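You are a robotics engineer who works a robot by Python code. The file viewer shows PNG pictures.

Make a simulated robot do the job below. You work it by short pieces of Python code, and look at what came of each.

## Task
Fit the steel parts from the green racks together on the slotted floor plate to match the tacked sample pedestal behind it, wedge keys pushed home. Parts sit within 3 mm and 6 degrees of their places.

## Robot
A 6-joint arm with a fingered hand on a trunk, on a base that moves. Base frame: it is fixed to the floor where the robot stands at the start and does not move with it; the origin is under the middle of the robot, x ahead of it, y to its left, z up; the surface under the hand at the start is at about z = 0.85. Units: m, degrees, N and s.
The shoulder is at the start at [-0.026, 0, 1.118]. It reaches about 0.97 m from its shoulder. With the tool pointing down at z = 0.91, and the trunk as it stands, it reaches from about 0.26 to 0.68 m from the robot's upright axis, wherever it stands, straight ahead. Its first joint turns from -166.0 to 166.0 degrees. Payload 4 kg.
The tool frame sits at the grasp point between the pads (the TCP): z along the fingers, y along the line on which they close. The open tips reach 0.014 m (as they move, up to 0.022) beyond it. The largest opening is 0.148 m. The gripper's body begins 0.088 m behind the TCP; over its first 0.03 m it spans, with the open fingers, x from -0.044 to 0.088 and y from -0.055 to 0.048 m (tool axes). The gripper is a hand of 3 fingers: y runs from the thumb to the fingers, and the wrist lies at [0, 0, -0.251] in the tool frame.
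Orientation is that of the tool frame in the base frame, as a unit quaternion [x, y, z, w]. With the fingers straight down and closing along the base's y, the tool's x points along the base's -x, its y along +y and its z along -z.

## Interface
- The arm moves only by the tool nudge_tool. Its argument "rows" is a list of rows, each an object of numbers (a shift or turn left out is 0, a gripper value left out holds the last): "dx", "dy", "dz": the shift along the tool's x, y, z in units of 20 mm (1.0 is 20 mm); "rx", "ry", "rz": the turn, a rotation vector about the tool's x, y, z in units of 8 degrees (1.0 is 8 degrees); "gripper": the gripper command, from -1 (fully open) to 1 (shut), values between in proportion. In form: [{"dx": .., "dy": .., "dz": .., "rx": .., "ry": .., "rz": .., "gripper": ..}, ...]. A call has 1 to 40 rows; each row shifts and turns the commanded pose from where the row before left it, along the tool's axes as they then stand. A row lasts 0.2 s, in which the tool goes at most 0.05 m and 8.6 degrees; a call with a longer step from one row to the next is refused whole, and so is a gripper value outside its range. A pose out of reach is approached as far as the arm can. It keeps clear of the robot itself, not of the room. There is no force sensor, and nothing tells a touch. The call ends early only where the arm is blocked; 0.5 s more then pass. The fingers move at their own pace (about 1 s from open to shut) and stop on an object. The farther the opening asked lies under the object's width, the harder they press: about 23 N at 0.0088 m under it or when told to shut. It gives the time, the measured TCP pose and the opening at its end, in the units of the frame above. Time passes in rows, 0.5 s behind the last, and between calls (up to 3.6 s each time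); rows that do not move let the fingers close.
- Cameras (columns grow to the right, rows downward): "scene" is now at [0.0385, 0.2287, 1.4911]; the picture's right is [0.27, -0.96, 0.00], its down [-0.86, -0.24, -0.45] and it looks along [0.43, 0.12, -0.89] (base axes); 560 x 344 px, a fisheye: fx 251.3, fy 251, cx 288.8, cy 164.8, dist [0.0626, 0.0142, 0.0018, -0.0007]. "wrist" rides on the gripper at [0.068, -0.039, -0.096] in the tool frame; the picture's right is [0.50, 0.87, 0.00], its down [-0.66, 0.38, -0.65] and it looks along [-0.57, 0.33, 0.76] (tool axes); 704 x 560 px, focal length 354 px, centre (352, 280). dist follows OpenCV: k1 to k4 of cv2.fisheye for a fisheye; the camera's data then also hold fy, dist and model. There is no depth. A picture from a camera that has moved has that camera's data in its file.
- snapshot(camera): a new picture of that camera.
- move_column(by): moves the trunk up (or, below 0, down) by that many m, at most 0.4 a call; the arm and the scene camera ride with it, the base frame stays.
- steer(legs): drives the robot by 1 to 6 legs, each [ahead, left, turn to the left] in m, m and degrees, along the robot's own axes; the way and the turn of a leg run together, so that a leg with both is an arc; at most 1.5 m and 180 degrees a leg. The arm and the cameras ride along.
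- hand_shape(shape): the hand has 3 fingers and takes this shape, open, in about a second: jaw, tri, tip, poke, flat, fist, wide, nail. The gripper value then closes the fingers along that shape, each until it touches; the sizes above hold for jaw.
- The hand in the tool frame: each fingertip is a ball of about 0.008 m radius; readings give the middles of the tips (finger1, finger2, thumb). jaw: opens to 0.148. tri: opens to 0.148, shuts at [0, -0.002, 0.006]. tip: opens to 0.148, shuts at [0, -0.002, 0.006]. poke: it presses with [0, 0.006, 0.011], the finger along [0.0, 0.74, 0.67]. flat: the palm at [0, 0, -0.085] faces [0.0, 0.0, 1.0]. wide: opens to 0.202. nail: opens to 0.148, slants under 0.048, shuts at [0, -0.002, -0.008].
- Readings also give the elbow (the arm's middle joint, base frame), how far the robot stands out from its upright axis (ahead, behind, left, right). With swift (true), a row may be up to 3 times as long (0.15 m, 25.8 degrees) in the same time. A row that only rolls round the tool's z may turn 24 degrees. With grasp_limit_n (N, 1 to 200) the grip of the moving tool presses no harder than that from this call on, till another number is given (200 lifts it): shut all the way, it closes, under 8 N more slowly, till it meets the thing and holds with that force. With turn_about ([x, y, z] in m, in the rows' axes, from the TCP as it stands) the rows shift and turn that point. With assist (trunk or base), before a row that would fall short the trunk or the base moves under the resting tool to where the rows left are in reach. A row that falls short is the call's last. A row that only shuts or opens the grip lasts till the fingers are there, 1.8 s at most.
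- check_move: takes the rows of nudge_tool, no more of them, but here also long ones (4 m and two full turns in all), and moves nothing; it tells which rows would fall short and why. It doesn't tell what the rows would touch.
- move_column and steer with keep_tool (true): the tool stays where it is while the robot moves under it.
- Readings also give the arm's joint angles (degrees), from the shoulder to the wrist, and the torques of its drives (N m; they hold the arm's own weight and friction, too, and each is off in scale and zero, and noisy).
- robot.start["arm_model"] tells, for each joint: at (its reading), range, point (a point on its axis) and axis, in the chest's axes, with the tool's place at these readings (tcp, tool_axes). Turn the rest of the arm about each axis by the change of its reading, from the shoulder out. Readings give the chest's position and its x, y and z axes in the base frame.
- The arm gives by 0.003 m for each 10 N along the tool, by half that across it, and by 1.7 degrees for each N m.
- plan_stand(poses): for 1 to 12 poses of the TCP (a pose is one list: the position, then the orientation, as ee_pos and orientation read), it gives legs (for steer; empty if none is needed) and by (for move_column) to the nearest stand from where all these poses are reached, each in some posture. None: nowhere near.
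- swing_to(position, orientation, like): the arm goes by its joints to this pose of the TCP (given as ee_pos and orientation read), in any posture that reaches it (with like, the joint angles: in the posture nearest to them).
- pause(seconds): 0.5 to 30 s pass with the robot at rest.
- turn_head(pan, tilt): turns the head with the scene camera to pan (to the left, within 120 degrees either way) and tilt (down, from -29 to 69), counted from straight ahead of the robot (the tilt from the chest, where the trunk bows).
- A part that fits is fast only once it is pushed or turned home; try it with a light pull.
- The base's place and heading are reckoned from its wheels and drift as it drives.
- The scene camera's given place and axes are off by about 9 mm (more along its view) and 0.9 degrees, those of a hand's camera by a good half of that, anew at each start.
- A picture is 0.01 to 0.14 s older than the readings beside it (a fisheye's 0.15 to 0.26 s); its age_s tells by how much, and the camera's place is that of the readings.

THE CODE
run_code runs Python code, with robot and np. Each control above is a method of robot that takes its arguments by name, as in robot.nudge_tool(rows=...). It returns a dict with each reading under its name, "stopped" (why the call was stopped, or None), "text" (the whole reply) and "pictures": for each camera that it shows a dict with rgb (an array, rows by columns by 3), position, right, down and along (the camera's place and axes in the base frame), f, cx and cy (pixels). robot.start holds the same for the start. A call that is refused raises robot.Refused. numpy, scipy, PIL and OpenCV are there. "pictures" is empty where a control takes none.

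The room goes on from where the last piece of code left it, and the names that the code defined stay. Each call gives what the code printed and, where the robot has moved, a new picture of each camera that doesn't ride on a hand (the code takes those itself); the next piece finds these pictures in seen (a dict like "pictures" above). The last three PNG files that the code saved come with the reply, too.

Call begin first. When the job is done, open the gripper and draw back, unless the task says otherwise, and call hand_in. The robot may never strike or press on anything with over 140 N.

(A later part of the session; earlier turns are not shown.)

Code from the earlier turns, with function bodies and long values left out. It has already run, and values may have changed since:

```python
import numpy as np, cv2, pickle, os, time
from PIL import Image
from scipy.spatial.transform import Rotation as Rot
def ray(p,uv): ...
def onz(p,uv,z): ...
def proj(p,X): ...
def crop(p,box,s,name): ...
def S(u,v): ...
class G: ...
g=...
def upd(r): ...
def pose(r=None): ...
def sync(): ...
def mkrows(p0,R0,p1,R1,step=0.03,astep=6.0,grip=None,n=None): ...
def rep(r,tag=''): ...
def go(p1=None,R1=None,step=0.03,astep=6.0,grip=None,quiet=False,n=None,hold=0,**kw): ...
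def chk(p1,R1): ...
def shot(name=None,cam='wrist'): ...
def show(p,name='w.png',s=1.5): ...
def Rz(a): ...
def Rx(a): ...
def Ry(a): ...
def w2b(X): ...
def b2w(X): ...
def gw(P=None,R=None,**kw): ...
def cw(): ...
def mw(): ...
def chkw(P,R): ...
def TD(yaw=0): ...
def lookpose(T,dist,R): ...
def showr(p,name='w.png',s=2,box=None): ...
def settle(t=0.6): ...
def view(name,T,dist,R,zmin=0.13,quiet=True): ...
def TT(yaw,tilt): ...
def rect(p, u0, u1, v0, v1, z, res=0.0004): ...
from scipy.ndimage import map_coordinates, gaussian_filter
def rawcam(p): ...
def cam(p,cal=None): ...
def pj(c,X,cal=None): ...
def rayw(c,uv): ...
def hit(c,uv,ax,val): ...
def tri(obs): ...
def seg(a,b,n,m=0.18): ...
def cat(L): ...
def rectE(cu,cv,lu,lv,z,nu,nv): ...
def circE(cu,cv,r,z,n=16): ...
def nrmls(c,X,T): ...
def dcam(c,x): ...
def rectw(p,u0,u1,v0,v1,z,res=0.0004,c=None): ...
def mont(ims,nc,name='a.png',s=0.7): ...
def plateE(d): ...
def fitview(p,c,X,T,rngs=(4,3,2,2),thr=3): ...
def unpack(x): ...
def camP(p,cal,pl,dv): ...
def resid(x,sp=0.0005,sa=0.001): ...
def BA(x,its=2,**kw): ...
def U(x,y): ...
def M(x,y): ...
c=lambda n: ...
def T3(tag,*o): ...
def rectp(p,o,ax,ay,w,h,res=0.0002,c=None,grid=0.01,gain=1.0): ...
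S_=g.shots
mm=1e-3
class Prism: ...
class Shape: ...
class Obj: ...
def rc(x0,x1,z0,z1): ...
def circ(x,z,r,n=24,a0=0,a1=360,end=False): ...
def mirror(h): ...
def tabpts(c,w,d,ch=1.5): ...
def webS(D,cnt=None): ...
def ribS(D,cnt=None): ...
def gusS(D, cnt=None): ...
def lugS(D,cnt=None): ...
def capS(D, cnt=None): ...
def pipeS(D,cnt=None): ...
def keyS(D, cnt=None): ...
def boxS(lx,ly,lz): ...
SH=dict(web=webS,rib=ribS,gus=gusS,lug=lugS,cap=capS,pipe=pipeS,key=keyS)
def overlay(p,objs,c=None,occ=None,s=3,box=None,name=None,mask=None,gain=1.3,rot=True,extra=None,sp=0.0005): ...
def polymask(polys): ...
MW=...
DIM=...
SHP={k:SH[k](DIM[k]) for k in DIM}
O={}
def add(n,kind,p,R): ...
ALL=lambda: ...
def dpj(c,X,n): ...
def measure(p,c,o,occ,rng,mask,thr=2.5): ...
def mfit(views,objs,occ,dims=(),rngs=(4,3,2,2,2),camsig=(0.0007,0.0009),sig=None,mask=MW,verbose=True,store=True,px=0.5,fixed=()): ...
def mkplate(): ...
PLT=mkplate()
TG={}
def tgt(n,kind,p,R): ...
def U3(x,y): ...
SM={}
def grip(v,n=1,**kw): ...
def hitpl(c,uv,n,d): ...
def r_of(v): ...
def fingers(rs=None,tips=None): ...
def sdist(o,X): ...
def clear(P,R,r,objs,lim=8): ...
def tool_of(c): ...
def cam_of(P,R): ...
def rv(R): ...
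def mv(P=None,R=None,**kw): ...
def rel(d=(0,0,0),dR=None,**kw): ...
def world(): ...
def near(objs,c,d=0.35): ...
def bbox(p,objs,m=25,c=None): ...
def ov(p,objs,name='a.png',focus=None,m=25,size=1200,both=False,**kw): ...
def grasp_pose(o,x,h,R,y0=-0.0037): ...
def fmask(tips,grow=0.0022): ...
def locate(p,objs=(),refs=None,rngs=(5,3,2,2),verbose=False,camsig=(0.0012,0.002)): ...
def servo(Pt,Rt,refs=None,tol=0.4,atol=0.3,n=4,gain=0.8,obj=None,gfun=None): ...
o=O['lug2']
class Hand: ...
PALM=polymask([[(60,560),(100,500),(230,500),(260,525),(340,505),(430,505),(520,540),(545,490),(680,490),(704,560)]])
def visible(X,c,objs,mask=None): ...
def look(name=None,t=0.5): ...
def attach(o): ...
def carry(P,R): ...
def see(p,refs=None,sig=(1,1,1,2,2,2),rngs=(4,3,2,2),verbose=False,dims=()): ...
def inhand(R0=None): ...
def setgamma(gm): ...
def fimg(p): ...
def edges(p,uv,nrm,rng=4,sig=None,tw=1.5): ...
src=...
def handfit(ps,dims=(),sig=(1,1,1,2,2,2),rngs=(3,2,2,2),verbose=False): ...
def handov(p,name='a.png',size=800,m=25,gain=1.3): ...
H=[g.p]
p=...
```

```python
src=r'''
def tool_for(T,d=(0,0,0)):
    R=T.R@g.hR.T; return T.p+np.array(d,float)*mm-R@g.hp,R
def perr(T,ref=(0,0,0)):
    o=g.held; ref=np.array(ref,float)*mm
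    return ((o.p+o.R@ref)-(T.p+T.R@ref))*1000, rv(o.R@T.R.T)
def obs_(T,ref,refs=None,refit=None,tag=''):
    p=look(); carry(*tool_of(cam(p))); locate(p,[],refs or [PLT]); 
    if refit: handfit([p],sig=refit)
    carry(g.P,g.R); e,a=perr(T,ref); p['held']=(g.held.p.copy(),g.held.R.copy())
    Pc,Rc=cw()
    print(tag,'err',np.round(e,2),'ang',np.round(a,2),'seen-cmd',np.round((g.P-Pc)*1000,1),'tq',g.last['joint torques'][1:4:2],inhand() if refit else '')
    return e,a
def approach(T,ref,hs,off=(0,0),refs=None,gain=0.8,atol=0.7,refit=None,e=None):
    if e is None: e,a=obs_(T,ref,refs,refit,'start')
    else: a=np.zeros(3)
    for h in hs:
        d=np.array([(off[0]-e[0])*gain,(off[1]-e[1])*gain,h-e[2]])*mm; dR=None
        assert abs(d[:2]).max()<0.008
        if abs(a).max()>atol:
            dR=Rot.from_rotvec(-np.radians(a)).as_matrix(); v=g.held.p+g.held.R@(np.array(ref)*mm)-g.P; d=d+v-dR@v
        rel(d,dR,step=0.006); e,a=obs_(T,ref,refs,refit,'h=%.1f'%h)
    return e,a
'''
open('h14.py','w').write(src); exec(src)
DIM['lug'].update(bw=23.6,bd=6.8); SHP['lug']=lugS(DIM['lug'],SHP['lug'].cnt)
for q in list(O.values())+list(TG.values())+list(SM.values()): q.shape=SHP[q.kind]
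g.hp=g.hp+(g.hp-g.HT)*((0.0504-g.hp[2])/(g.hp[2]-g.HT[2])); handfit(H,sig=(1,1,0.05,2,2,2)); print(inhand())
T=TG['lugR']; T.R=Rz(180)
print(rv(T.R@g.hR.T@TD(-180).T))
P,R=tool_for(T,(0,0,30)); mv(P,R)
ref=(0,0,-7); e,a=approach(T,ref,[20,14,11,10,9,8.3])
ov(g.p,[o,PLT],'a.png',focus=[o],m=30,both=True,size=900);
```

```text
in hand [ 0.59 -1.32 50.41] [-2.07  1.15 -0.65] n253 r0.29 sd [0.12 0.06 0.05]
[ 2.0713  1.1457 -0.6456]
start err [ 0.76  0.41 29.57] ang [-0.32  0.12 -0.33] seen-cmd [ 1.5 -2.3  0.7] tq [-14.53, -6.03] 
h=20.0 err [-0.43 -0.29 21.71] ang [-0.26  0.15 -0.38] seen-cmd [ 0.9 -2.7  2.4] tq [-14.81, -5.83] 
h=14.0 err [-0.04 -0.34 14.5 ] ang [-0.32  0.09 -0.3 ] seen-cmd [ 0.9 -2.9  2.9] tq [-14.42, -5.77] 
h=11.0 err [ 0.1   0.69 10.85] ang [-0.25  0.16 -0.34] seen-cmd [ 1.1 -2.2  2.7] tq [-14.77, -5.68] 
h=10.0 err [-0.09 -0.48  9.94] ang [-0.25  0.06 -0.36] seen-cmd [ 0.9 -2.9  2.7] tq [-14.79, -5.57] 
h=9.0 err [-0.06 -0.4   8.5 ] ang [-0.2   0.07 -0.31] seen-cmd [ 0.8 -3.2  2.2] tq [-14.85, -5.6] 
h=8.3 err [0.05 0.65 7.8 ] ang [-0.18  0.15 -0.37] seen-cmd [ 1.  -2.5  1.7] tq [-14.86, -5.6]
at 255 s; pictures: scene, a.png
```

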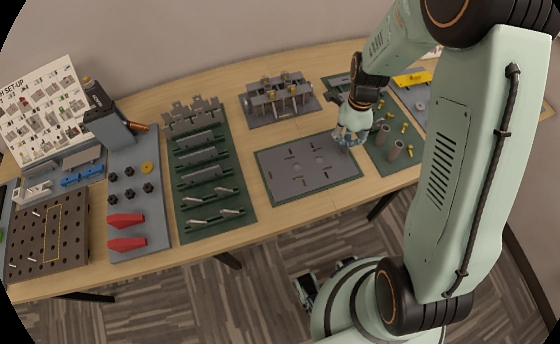

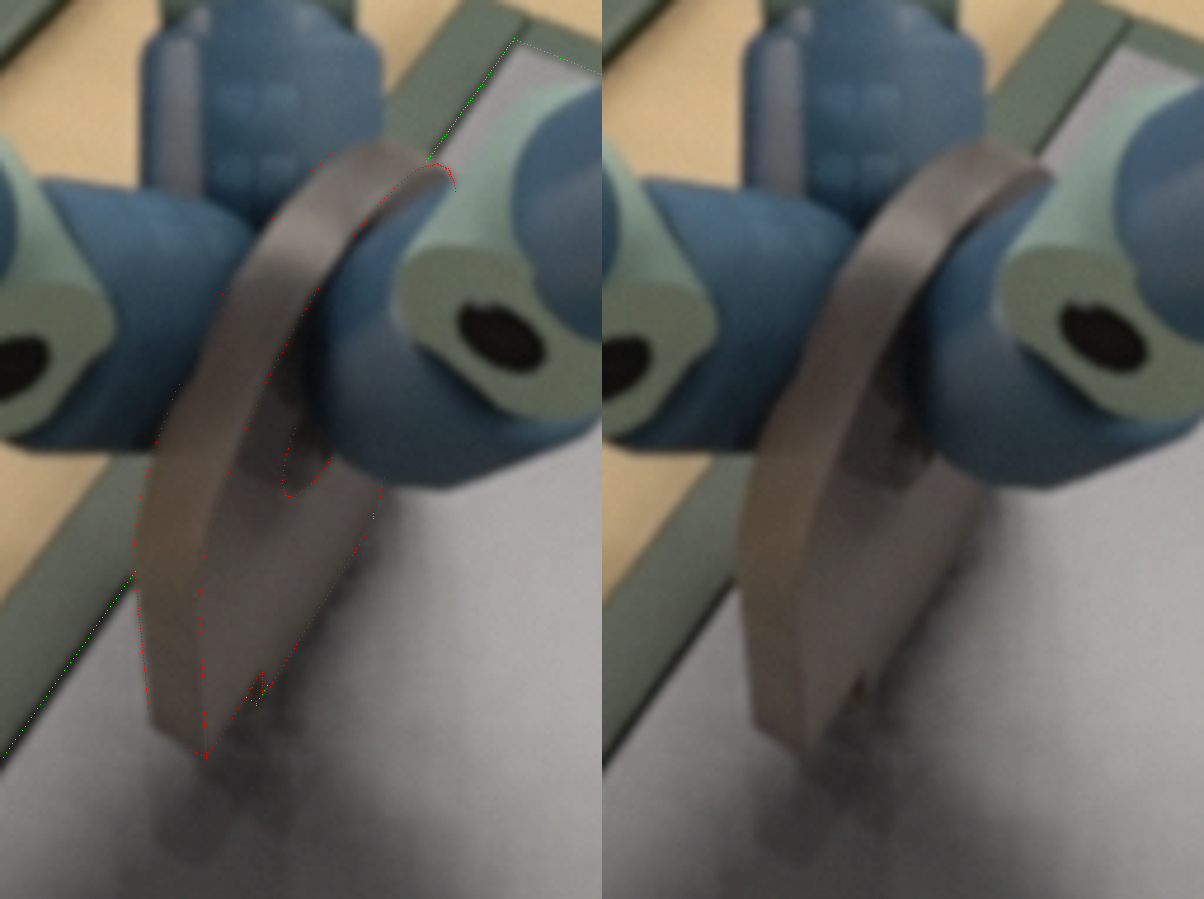

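```python
src=r'''
def path(offs,dRs=None,hold=0,**kw):
    """offs: list of work-frame offsets (mm) from the present commanded pose, one row each"""
    p0,R0=g.cp.copy(),g.cR.copy(); rows=[]; p,R=p0,R0
    for i,d in enumerate(offs):
        p1=p0+g.W@(np.array(d,float)*mm); R1=R0 if dRs is None else g.W@dRs[i]@g.W.T@R0
        rows+=mkrows(p,R,p1,R1,n=1); p,R=p1,R1
    rows+=[dict(dx=0.0)]*hold
    r=upd(robot.nudge_tool(rows=rows,**kw)); g.cp,g.cR=p,R
    if r['stopped']: rep(r); sync(); raise RuntimeError(r['stopped'])
    return r
def dither(d,amp=(0.4,0.7),n=16,per=(6.5,4)):
    t=np.arange(1,n+1); env=np.minimum(1,(n-t)/2.0)
    offs=np.c_[d[0]*np.minimum(1,t/2)+amp[0]*env*np.sin(2*np.pi*t/per[0]),d[1]*np.minimum(1,t/2)+amp[1]*env*np.sin(2*np.pi*t/per[1]),d[2]*t/n]
    return path(offs)
'''
open('h15.py','w').write(src); exec(src)
dither((0,-0.3,-3.0)); e,a=obs_(T,ref,refit=(0.5,0.5,0.05,1,1,1))
ov(g.p,[o,PLT],'a.png',focus=[o],m=30,both=True,size=900);
```

```text
err [-0.25 -1.19  6.37] ang [-0.35  0.26 -0.56] seen-cmd [ 0.6 -3.9  3.3] tq [-14.75, -5.51] in hand [ 0.58 -1.21 50.42] [-2.22  0.92 -0.52] n82 r0.25 sd [0.22 0.11 0.05]
at 259 s; pictures: scene, a.png
```

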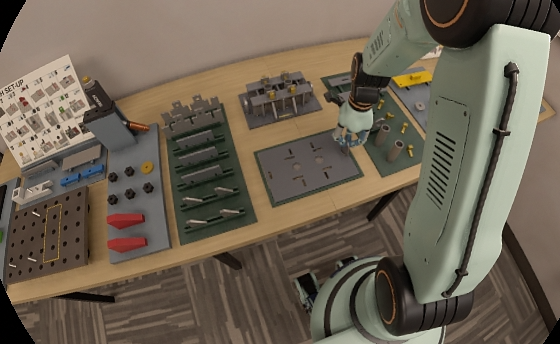

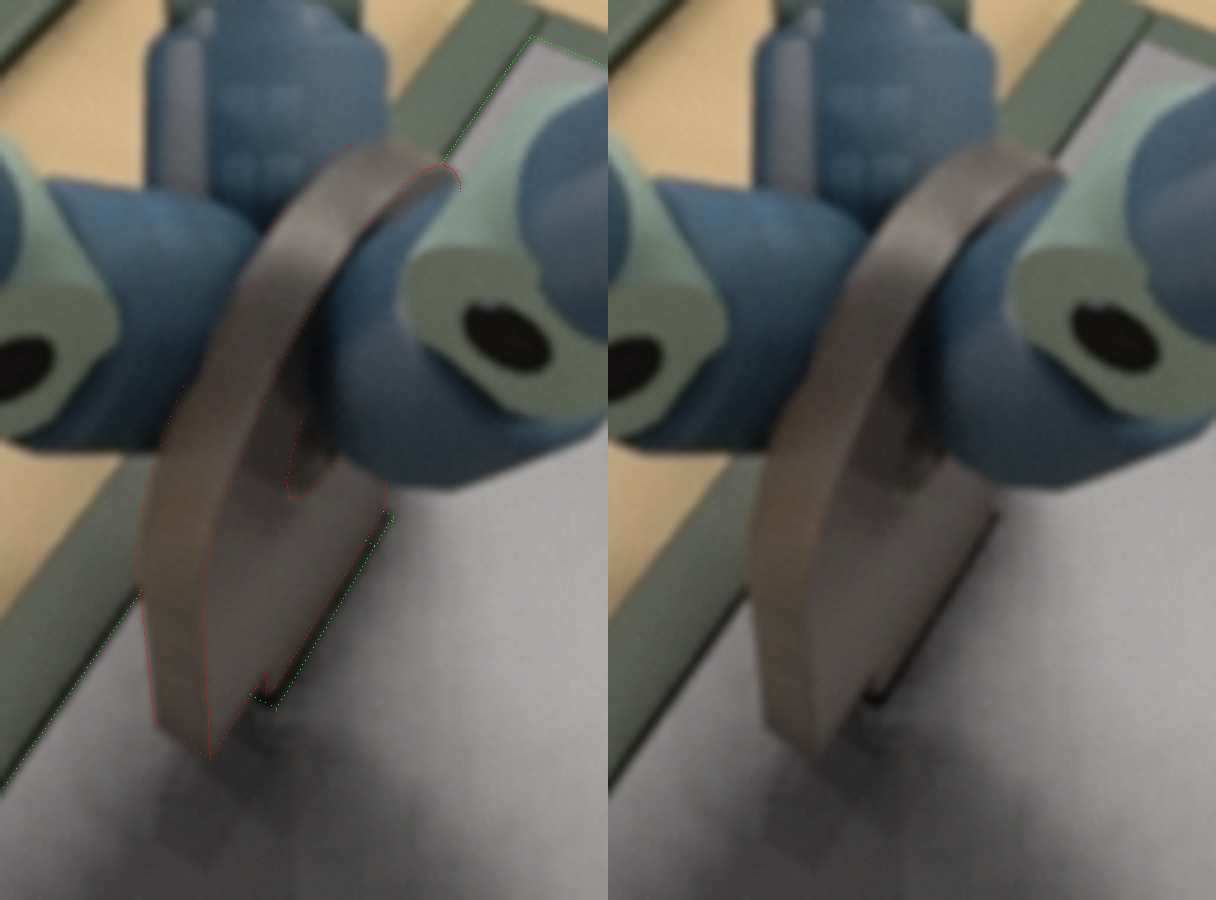

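```python
rel([0,0,0.007])
def meas(t=0.5):
    p=look(t=t); carry(*tool_of(cam(p))); locate(p,[],[PLT]); carry(g.P,g.R); return perr(T,ref)
c0=cw()[0].copy()
def line(tag):
    e,a=meas(); print(tag,'cmd',np.round((cw()[0]-c0)*1000,2),'err',np.round(e,2),'ang',np.round(a,2),g.last['joint angles'],g.last['joint torques'][:2])
line('s')
for s_ in [0.3]*7+[-0.3]*8+[0,0]:
    rel([0,s_*mm,0]); line('v')
```

```text
s cmd [0. 0. 0.] err [-0.22 -1.08 12.72] ang [-0.41  0.36 -0.52] [16.6, 18.8, 0.0, 119.9, 6.3, 35.5, 68.7] [0.34, -14.26]
v cmd [-0.   0.3  0. ] err [ 0.23 -0.04 12.41] ang [-0.43  0.31 -0.46] [16.4, 18.8, 0.0, 119.9, 6.3, 35.4, 68.8] [0.39, -14.56]
v cmd [-0.   0.6  0. ] err [ 0.22 -0.05 12.4 ] ang [-0.43  0.31 -0.46] [16.4, 18.8, 0.0, 119.9, 6.3, 35.4, 68.8] [0.37, -14.58]
v cmd [-0.   0.9  0. ] err [ 0.22 -0.03 12.41] ang [-0.43  0.31 -0.45] [16.4, 18.8, 0.0, 119.9, 6.3, 35.4, 68.8] [0.41, -14.54]
v cmd [-0.   1.2  0. ] err [-0.34  1.36 12.07] ang [-0.44  0.31 -0.43] [16.3, 18.8, 0.0, 120.1, 6.3, 35.3, 69.0] [0.54, -14.55]
v cmd [-0.   1.5  0. ] err [-0.33  1.33 12.06] ang [-0.44  0.31 -0.43] [16.3, 18.8, 0.0, 120.1, 6.3, 35.3, 69.0] [0.45, -14.72]
v cmd [-0.   1.8  0. ] err [-0.35  1.34 12.04] ang [-0.44  0.31 -0.43] [16.3, 18.8, 0.0, 120.1, 6.3, 35.3, 69.0] [0.36, -14.51]
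v cmd [-0.   2.1  0. ] err [ 0.02  2.36 12.45] ang [-0.45  0.33 -0.44] [16.1, 18.7, 0.0, 120.1, 6.3, 35.4, 69.2] [0.36, -14.44]
v cmd [-0.   1.8  0. ] err [-0.38  1.34 12.04] ang [-0.4   0.37 -0.46] [16.3, 18.8, 0.0, 120.1, 6.3, 35.3, 69.0] [0.44, -14.64]
v cmd [-0.   1.5  0. ] err [-0.33  1.37 12.06] ang [-0.4   0.37 -0.46] [16.3, 18.8, 0.0, 120.1, 6.3, 35.3, 69.0] [0.49, -14.64]
v cmd [-0.   1.2  0. ] err [-0.34  1.37 12.04] ang [-0.4   0.37 -0.45] [16.3, 18.8, 0.0, 120.1, 6.3, 35.3, 69.0] [0.58, -14.48]
v cmd [-0.   0.9  0. ] err [-0.33  1.36 12.09] ang [-0.41  0.37 -0.46] [16.3, 18.8, 0.0, 120.1, 6.3, 35.3, 69.0] [0.39, -14.57]
v cmd [0.  0.6 0. ] err [-0.58  0.3  13.02] ang [-0.41  0.28 -0.47] [16.4, 18.7, 0.0, 120.1, 6.3, 35.4, 68.9] [0.36, -14.5]
v cmd [0.  0.3 0. ] err [-0.59  0.32 13.  ] ang [-0.41  0.28 -0.46] [16.4, 18.7, 0.0, 120.1, 6.3, 35.4, 68.9] [0.45, -14.59]
v cmd [0. 0. 0.] err [-0.6   0.32 13.01] ang [-0.41  0.28 -0.47] [16.4, 18.7, 0.0, 120.1, 6.3, 35.4, 68.9] [0.21, -14.66]
v cmd [ 0.  -0.3  0. ] err [-0.73 -0.21 12.42] ang [-0.4   0.45 -0.45] [16.5, 18.7, 0.0, 120.1, 6.3, 35.4, 68.8] [0.43, -14.69]
v cmd [ 0.  -0.3  0. ] err [-0.73 -0.2  12.43] ang [-0.4   0.45 -0.45] [16.5, 18.7, 0.0, 120.1, 6.3, 35.4, 68.8] [0.43, -14.62]
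v cmd [ 0.  -0.3  0. ] err [-0.72 -0.2  12.44] ang [-0.4   0.45 -0.45] [16.5, 18.7, 0.0, 120.1, 6.3, 35.4, 68.8] [0.38, -14.71]
at 275 s; pictures: scene
```

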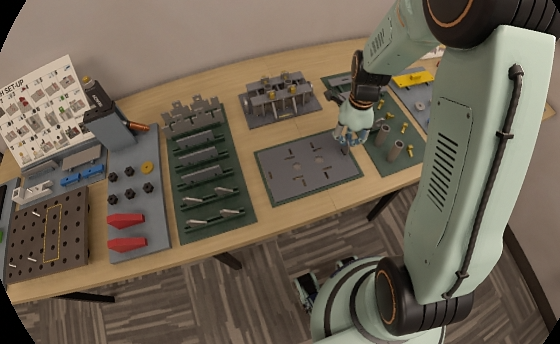

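```python
rel([0.0004,-0.0001,-0.004],step=0.002); line('d')
rel([0,0,-0.003],step=0.001); line('d')
ov(g.p,[o,PLT],'a.png',focus=[o],m=30,both=True,size=900);
```

```text
d cmd [ 0.4 -0.4 -4. ] err [ 0.16 -0.63  8.75] ang [-0.4   0.35 -0.49] [16.5, 19.3, 0.0, 120.0, 6.4, 34.9, 68.7] [0.36, -15.08]
d cmd [ 0.4 -0.4 -7. ] err [ 0.3  -0.57  6.15] ang [-0.45  0.32 -0.44] [16.5, 19.6, 0.0, 120.0, 6.5, 34.5, 68.6] [0.29, -15.0]
at 278 s; pictures: scene, a.png
```

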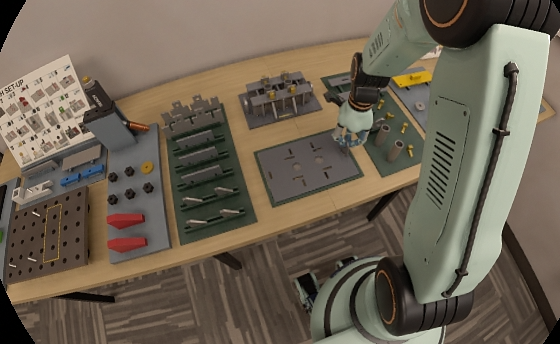

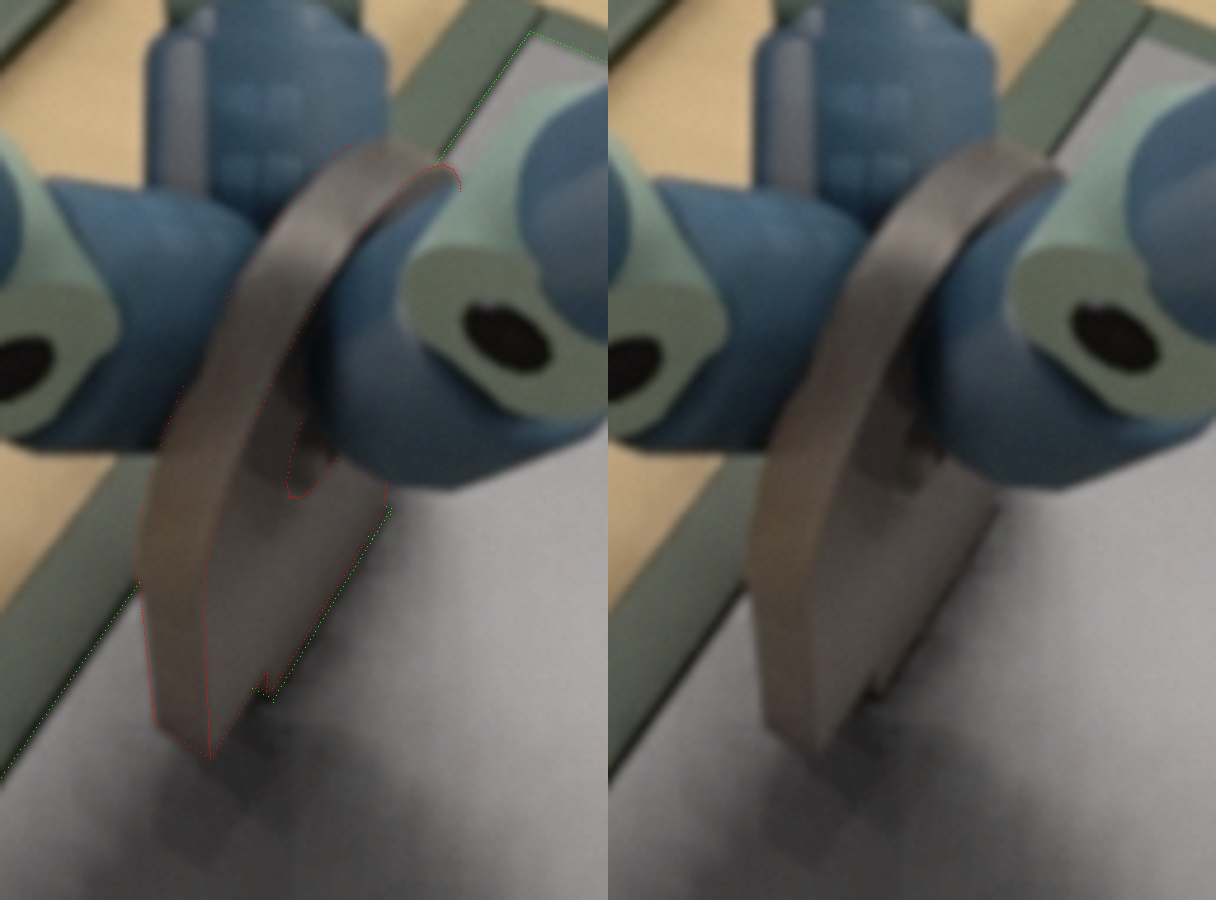

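```python
rel([0,0,-0.0015],step=0.001); line('d')
rel([0,0.0004,-0.0005],step=0.001); line('d')
ov(g.p,[o,PLT],'a.png',focus=[o],m=30,both=True,size=900);
```

```text
d cmd [ 0.4 -0.4 -8.5] err [ 0.34 -0.57  4.31] ang [-0.42  0.4  -0.41] [16.4, 19.9, 0.0, 120.0, 6.5, 34.3, 68.6] [0.46, -14.92]
d cmd [ 0.4  0.  -9. ] err [-0.52 -0.35  3.64] ang [-0.38  0.33 -0.46] [16.4, 19.8, 0.0, 120.2, 6.5, 34.1, 68.5] [0.37, -15.01]
at 280 s; pictures: scene, a.png
```

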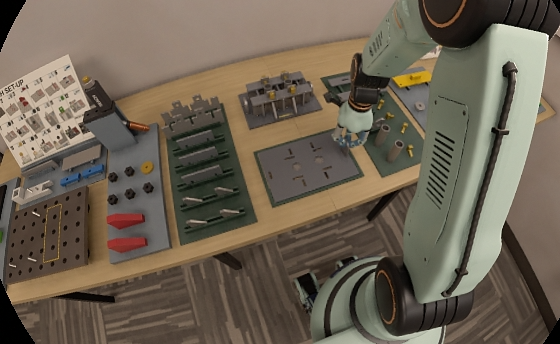

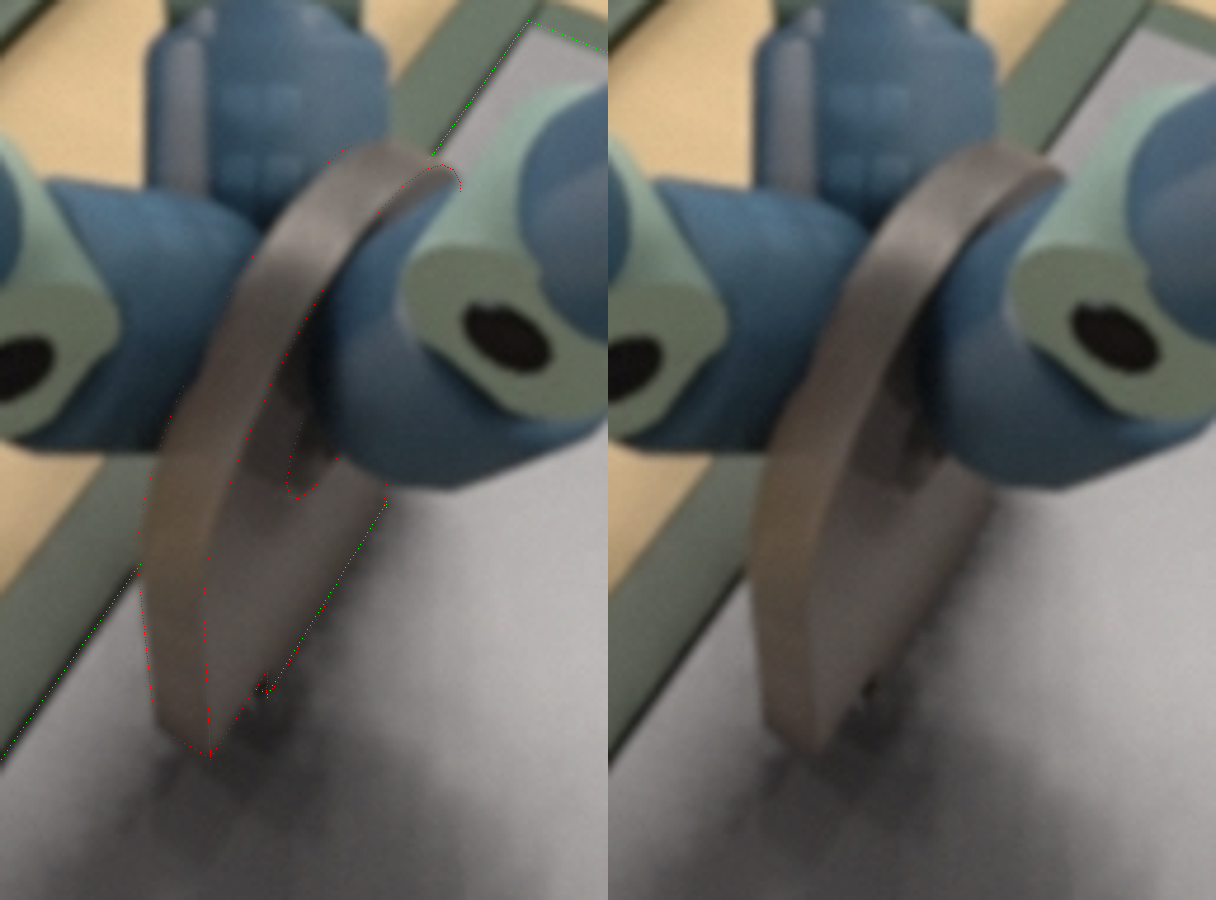

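```python
for k in range(4):
    rel([0,0,-0.0012],step=0.001); line('d')
    if g.last['joint torques'][1]>-13.8: break
handfit([g.p],sig=(0.5,0.5,0.05,1,1,1)); print(inhand(),g.last['fingertips'])
ov(g.p,[o,PLT],'a.png',focus=[o],m=30,both=True,size=900);
```

```text
d cmd [  0.4   0.  -10.2] err [-0.19 -0.48  2.  ] ang [-0.37  0.37 -0.48] [16.4, 20.1, 0.0, 120.2, 6.6, 33.9, 68.5] [0.31, -14.87]
d cmd [  0.4   0.  -11.4] err [-0.02  0.    1.51] ang [-0.38  0.39 -0.47] [16.4, 20.1, 0.0, 120.2, 6.5, 33.9, 68.6] [0.22, -14.94]
d cmd [  0.4   0.  -12.6] err [ 0.03 -0.08  0.22] ang [-0.31  0.29 -0.47] [16.4, 20.3, 0.0, 120.2, 6.6, 33.7, 68.6] [0.27, -15.01]
d cmd [  0.4   0.  -13.8] err [ 0.08 -0.04 -1.3 ] ang [-0.32  0.33 -0.38] [16.4, 20.5, 0.0, 120.2, 6.6, 33.5, 68.5] [0.37, -14.94]
in hand [ 0.52 -0.99 50.42] [-2.47  0.99 -0.46] n76 r0.30 sd [0.27 0.17 0.05] [[0.0053, 0.0052, 0.0053], [-0.0059, 0.0058, 0.0049], [0.0, -0.0113, 0.0064]]
at 284 s; pictures: scene, a.png
```

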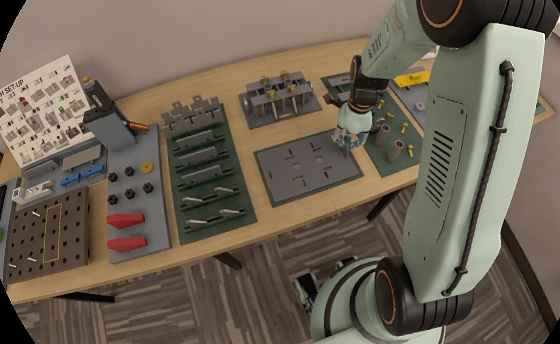

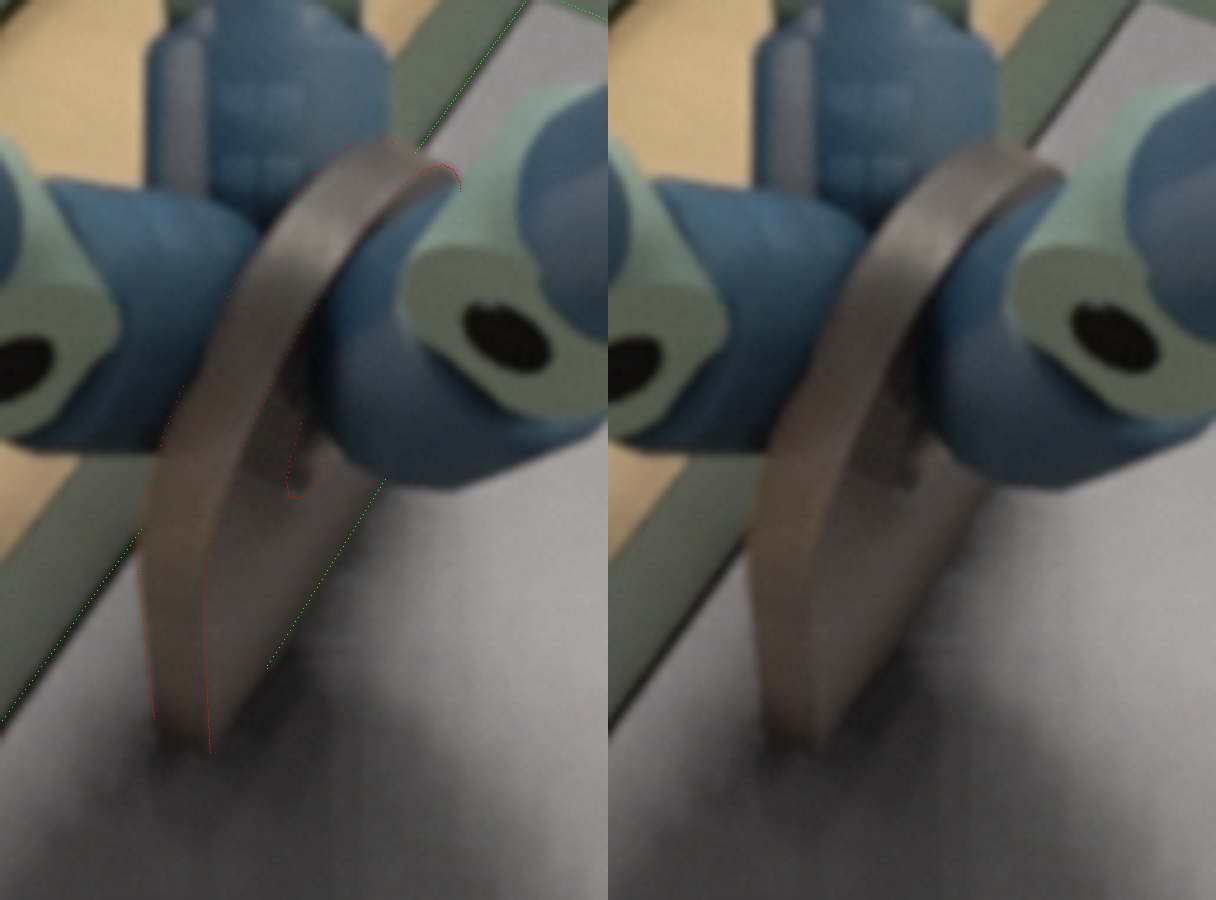

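```python
pa=g.p
for k in range(2):
    rel([0,0,-0.001],step=0.001); line('d'); print(g.last['joint torques'],g.last['fingertips'])
    if g.last['joint torques'][1]>-13.8: break
handfit([g.p],sig=(0.5,0.5,0.05,1,1,1)); print(inhand(),g.last['fingertips'])
ims=[q['rgb'][130:330,300:440][::-1,::-1] for q in (H[2],pa,g.p)]; mont(ims,3,'a.png',4)
```

```text
d cmd [  0.4   0.  -14.8] err [-0.11 -0.37 -1.66] ang [-0.55  0.24 -0.44] [16.4, 20.5, 0.0, 120.2, 6.7, 33.4, 68.5] [0.1, -13.78]
[0.1, -13.78, 1.15, -5.17, 0.23, -0.05, 0.09] [[0.0053, 0.0052, 0.0053], [-0.0059, 0.0058, 0.0049], [0.0, -0.0113, 0.0064]]
in hand [ 0.5  -0.91 50.42] [-2.41  1.22 -0.5 ] n74 r0.24 sd [0.27 0.16 0.05] [[0.0053, 0.0052, 0.0053], [-0.0059, 0.0058, 0.0049], [0.0, -0.0113, 0.0064]]
at 285 s; pictures: scene, a.png
```

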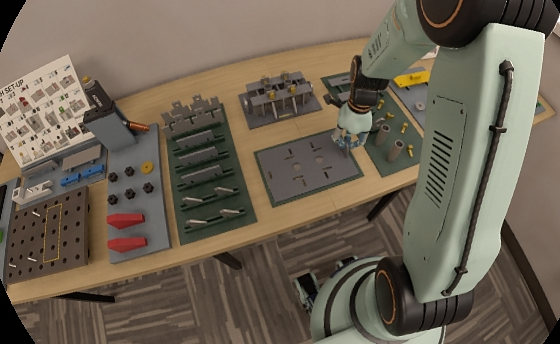

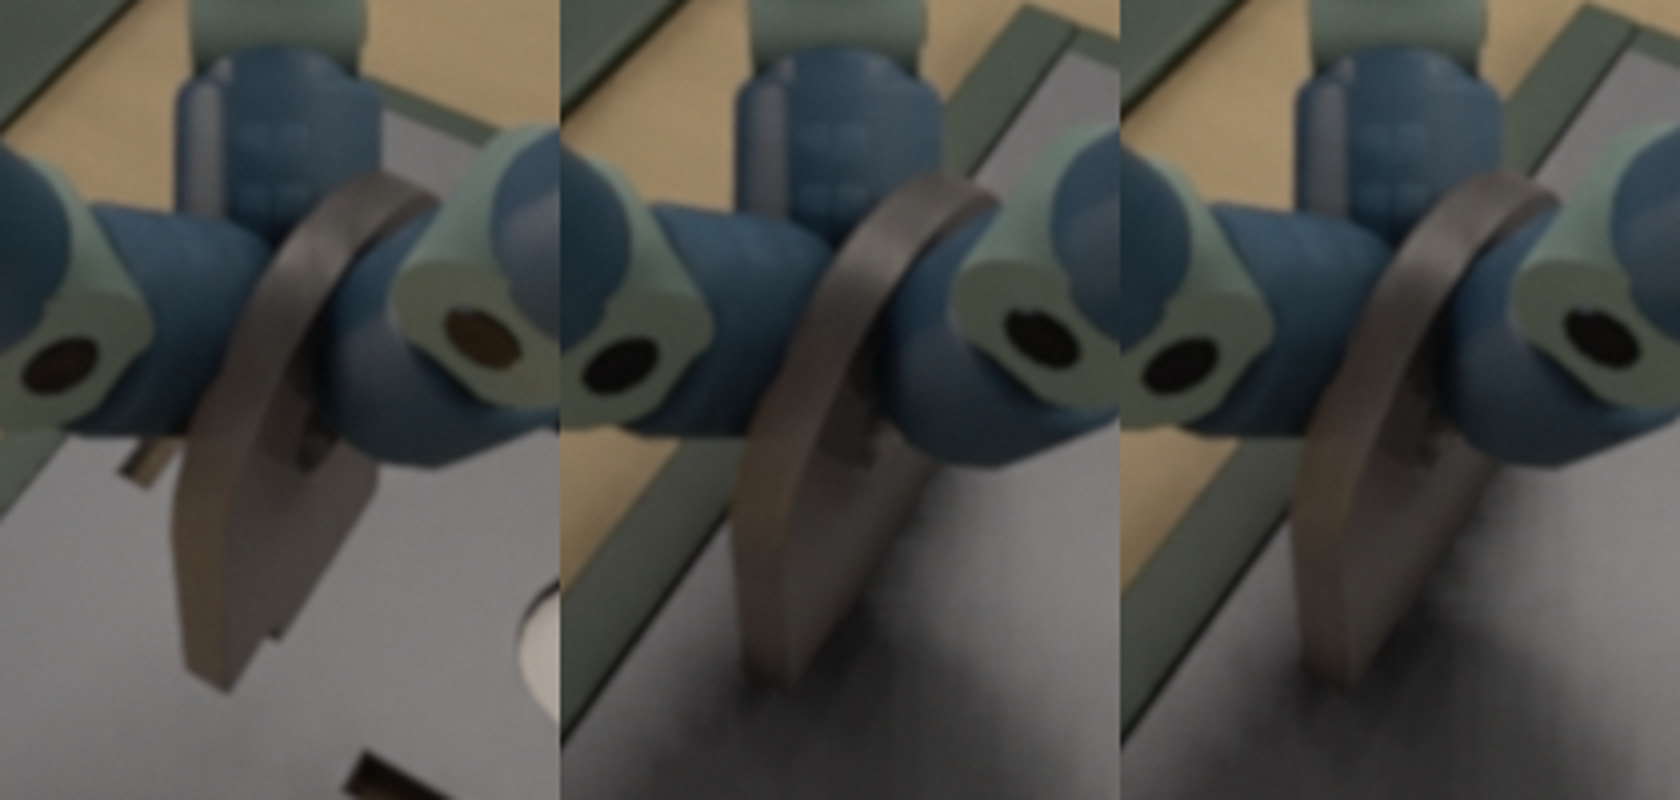

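```python
src=r'''
def ramp(v0,v1,n,hold=2,**kw):
    g.grip=v1
    return upd(robot.nudge_tool(rows=[dict(gripper=float(v),dx=1e-4*(-1)**i) for i,v in enumerate(np.linspace(v0,v1,n+1)[1:])]+[dict(dx=0.0)]*hold,**kw))
def placed(o,T,refs=None,sig=(1,1,1,2,2,2),p=None):
    g.held=None; o.p,o.R=T.p.copy(),T.R.copy(); o.sig=sig; p=p or look(); locate(p,[],refs or [PLT]); p['keep']=True; p['sig']=(1e-6,1e-6)
    mfit([p],[o],near(world(),cam(p)),rngs=(4,3,2,2),verbose=False); del p['sig']; p['keep']=False
    print(o.name,'->',T.name,'off',np.round((o.p-T.p)*1000,2),'ang',np.round(rv(o.R@T.R.T),2),o.res,'sd',np.round(o.sd[:3]*1000,2)); return p
'''
open('h16.py','w').write(src); exec(src)
rel([0,0,0.0004]); r=grip(0.62,n=2); print(r['fingertips'])
p=placed(o,T); rel([0,0,0.03],step=0.008); p=placed(o,T)
ov(p,[o,PLT],'a.png',focus=[o],m=40,both=True,size=800);
```

```text
[[0.0187, 0.0116, 0.0065], [-0.0185, 0.0104, 0.0051], [-0.0002, -0.0223, 0.006]]
lug2 -> lugR off [ 0.03  0.02 -1.08] ang [ 0.05  0.7  -0.33] (91, 0.21315733602637393) sd [0.43 0.29 0.55]
lug2 -> lugR off [ 0.25 -0.16 -1.02] ang [ 0.04  0.11 -0.26] (88, 0.27712019929019616) sd [0.49 0.3  0.76]
at 289 s; pictures: scene, a.png
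```

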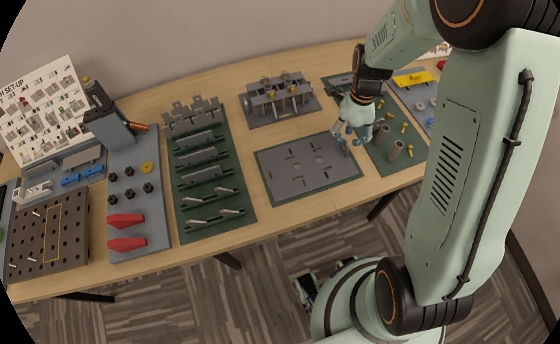

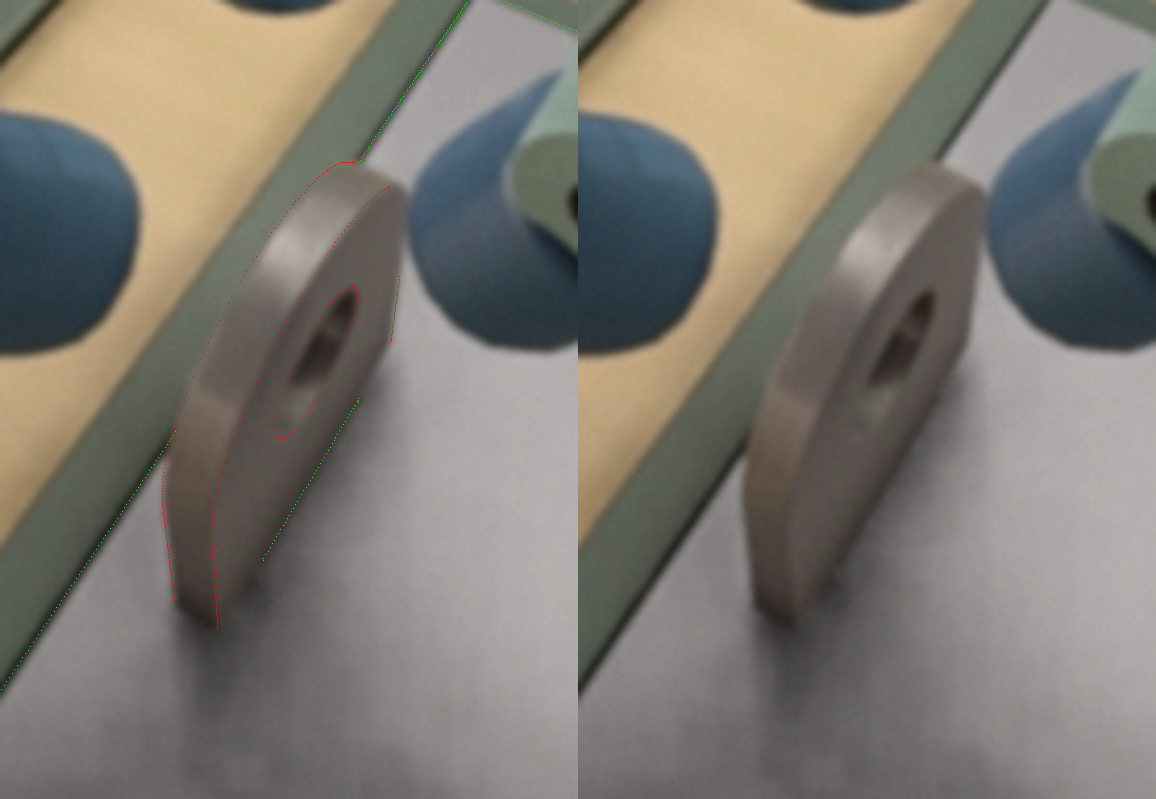

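```python
src=r'''
def reshape(kind):
    SHP[kind]=SH[kind](DIM[kind])
    for q in list(O.values())+list(TG.values())+list(SM.values()):
        if q.kind==kind: q.shape=SHP[kind]
def servo(Pt,Rt,refs=None,tol=0.7,atol=0.8,n=3,gain=0.8,obj=None,gfun=None):
    for i in range(n+1):
        p=look(); P,R=locate(p,[obj] if obj else [],refs)
        if gfun: Pt,Rt=gfun()
        e=Pt-P; a=rv(Rt@R.T); print(' servo',i,np.round(e*1000,1),np.round(a,2),'cam shift',np.round((cam(p)[0]-cam(p,g.cal)[0])*1000,1))
        if (abs(e).max()<tol*mm and abs(a).max()<atol) or i==n: break
        assert abs(e).max()<0.008 and abs(a).max()<4
        rel(e*gain,Rot.from_rotvec(np.radians(a*gain)).as_matrix() if abs(a).max()>atol else None)
    return p
def over(P,R,z=0.16):
    Pc,Rc=cw()
    if Pc[2]<z-0.002: rel([0,0,z-Pc[2]],step=0.02)
    t=chkw(np.array([P[0],P[1],z])-g.bias,R); assert t.startswith('every'),t
    mv([P[0],P[1],z],R,astep=8,step=0.035)
def pregrasp(o,P,R,v=0.55,up=0.025,z=0.16):
    print('clear',clear(P,R,r_of(v),world(),6))
    over(P,R,z); grip(v); t=chkw(P-g.bias,R); assert t.startswith('every'),t
    mv(P+[0,0,up],step=0.02); servo(P+[0,0,up],R,n=1)
    rel([0,0,-up],step=0.008); return servo(P,R)
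def grab(o,**kw):
    P0,R0=g.P.copy(),g.R.copy(); g.hR0=R0.T@o.R; hp0=(o.p-P0)@R0
    r=grip(1.0,n=3,**kw); p=look(); locate(p,[],[q for q in near(world(),cam(p)) if q is not o]); attach(o); g.hpre=g.hp.copy()
    print('grab w',r['gripper_width'],r['fingertips'],'hp before',np.round(hp0*1000,2),np.round(g.hp*1000,2))
    return p
def seat(T,ref,hmin=-2.5,step=1.2,dtq=1.0,refs=None,base=None):
    base=base or g.last['joint torques'][1]; e=perr(T,ref)[0]; h=e[2]
    while h>hmin:
        s=min(3.0,max(step,h-1.5)) ; rel([0,0,-s*mm],step=0.0012); h-=s; e,a=obs_(T,ref,refs,tag='seat %.1f'%h)
        if g.last['joint torques'][1]>base+dtq: print('contact at',e[2].round(2)); break
    return e
'''
open('h17.py','w').write(src); exec(src)
DIM['lug'].update(hc=29.9,hh=30.05,bd=7.6); DIM['gus'].update(H=50.5,h1=8.7,bd=7.6,t=6); DIM['web'].update(t=6.1,bd=7.6,sw=6.8,H=59.8,sd=29.6); DIM['rib'].update(t=6.1,H=59.7,sd=31,sw=6.6); DIM['cap'].update(t=5.8,sw=6.3)
for k in DIM: reshape(k)
O['lug1'].p[2]+=0.00105; O['lug2'].p[2]=0
for n in ('g11','g12','g21','g22'): O[n].p[2]+=0.00105
for n in SM:
    if n[:3] in ('lug','gus'): SM[n].p[2]+=0.001
o=O['lug1']; P,R=grasp_pose(o,0,43,TD(-270),y0=-0.003)
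p=pregrasp(o,P,R,v=0.6); ov(p,near(world(),cam(p)),focus=[o],m=90);
```

```text
clear {'lug1': (np.float64(3.5), 'f1', 0)}
 servo 0 [-0.8  0.8  0. ] [-0.38 -0.07  0.06] cam shift [ 0.9 -1.4 -0.5]
 servo 1 [-0.2 -0.4 -0.1] [-0.37 -0.08  0.05] cam shift [ 0.9 -1.  -1.1]
 servo 0 [-0.1 -1.4 -0.2] [-0.43 -0.22  0.04] cam shift [ 2.  -1.6 -0.8]
 servo 1 [ 0.2 -0.3 -0.2] [-0.46 -0.18  0.08] cam shift [ 1.3 -1.1 -2.1]
at 299 s; pictures: scene, a.png
```

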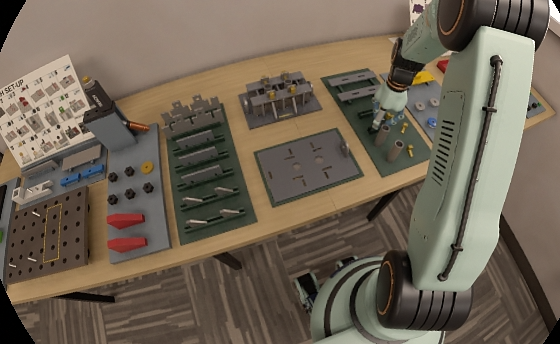

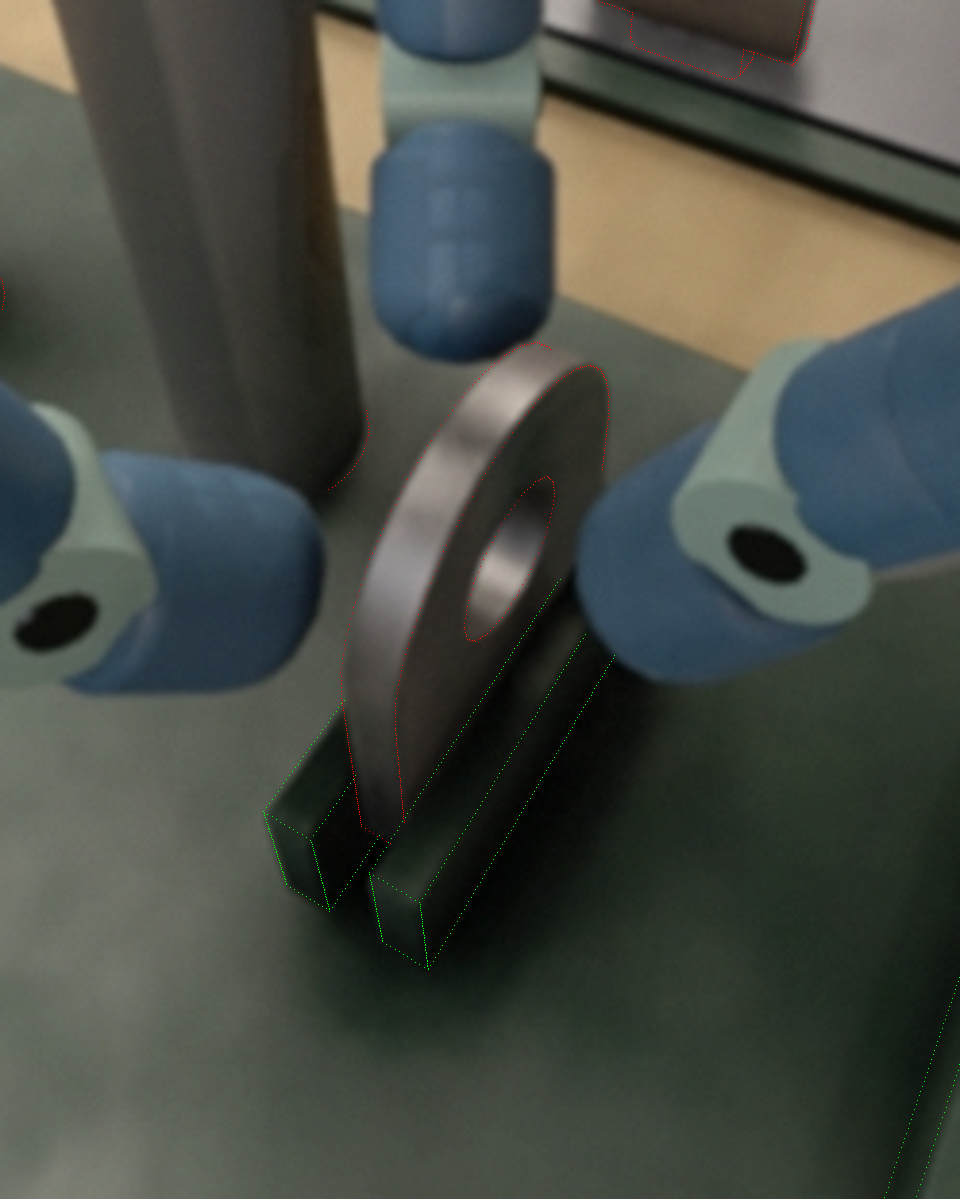

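```python
p=grab(o); handfit([p],sig=(1,1,0.1,2,2,2)); print(inhand())
rel([0,0,0.03],step=0.006); H=[look()]; handfit(H,sig=(1,1,0.1,2,2,2)); print(inhand())
over([0.09,-0.06],TD(-180),0.17); mv([0.09,-0.04,0.13]); H.append(look()); mv([0.04,0.08,0.11]); H.append(look())
handfit(H[1:],sig=(1,1,0.1,2,2,2)); print(inhand())
T=TG['lugL']; T.R=Rz(0); print(rv(T.R@g.hR.T@TD(-180).T))
handov(H[2],'b.png',700)
P,R=tool_for(T,(0,0,30)); assert abs(rv(R@TD(-180).T)).max()<10; mv(P,R)
ref=(0,0,-7); e,a=approach(T,ref,[18,12,9.5])
ov(g.p,[o,PLT],'a.png',focus=[o],m=30,both=True,size=900);
```

```text
grab w 0.0081 [[0.0057, 0.0044, 0.0043], [-0.0044, 0.0033, 0.0055], [0.0001, -0.012, 0.0051]] hp before [ 1.   -2.75 49.21] [ 1.13 -2.64 48.79]
in hand [ 0.92 -2.61 48.8 ] [-0.84  0.59 -0.24] n66 r0.31 sd [0.37 0.33 0.1 ]
in hand [ 0.69 -2.39 48.8 ] [-1.16  0.29 -0.32] n89 r0.36 sd [0.24 0.11 0.1 ]
in hand [ 0.79 -2.14 48.82] [-1.53  0.36 -0.64] n173 r0.25 sd [0.15 0.07 0.1 ]
[ 2.1596  1.2063 -0.7683]
start err [-0.37  1.33 31.86] ang [-0.16  0.14 -0.16] seen-cmd [ 0.4 -1.5  3. ] tq [-14.05, -6.05] 
h=18.0 err [ 0.59  0.19 17.66] ang [-0.15  0.11 -0.15] seen-cmd [ 1.  -1.6  2.6] tq [-14.68, -5.73] 
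h=12.0 err [-0.23 -0.38 12.09] ang [-0.17  0.07 -0.17] seen-cmd [ 0.6 -2.   2.7] tq [-14.4, -5.62] 
h=9.5 err [-0.21 -0.45  8.67] ang [-0.21  0.13 -0.17] seen-cmd [ 0.5 -2.3  1.9] tq [-14.86, -5.51]
at 316 s; pictures: scene, b.png, a.png
```

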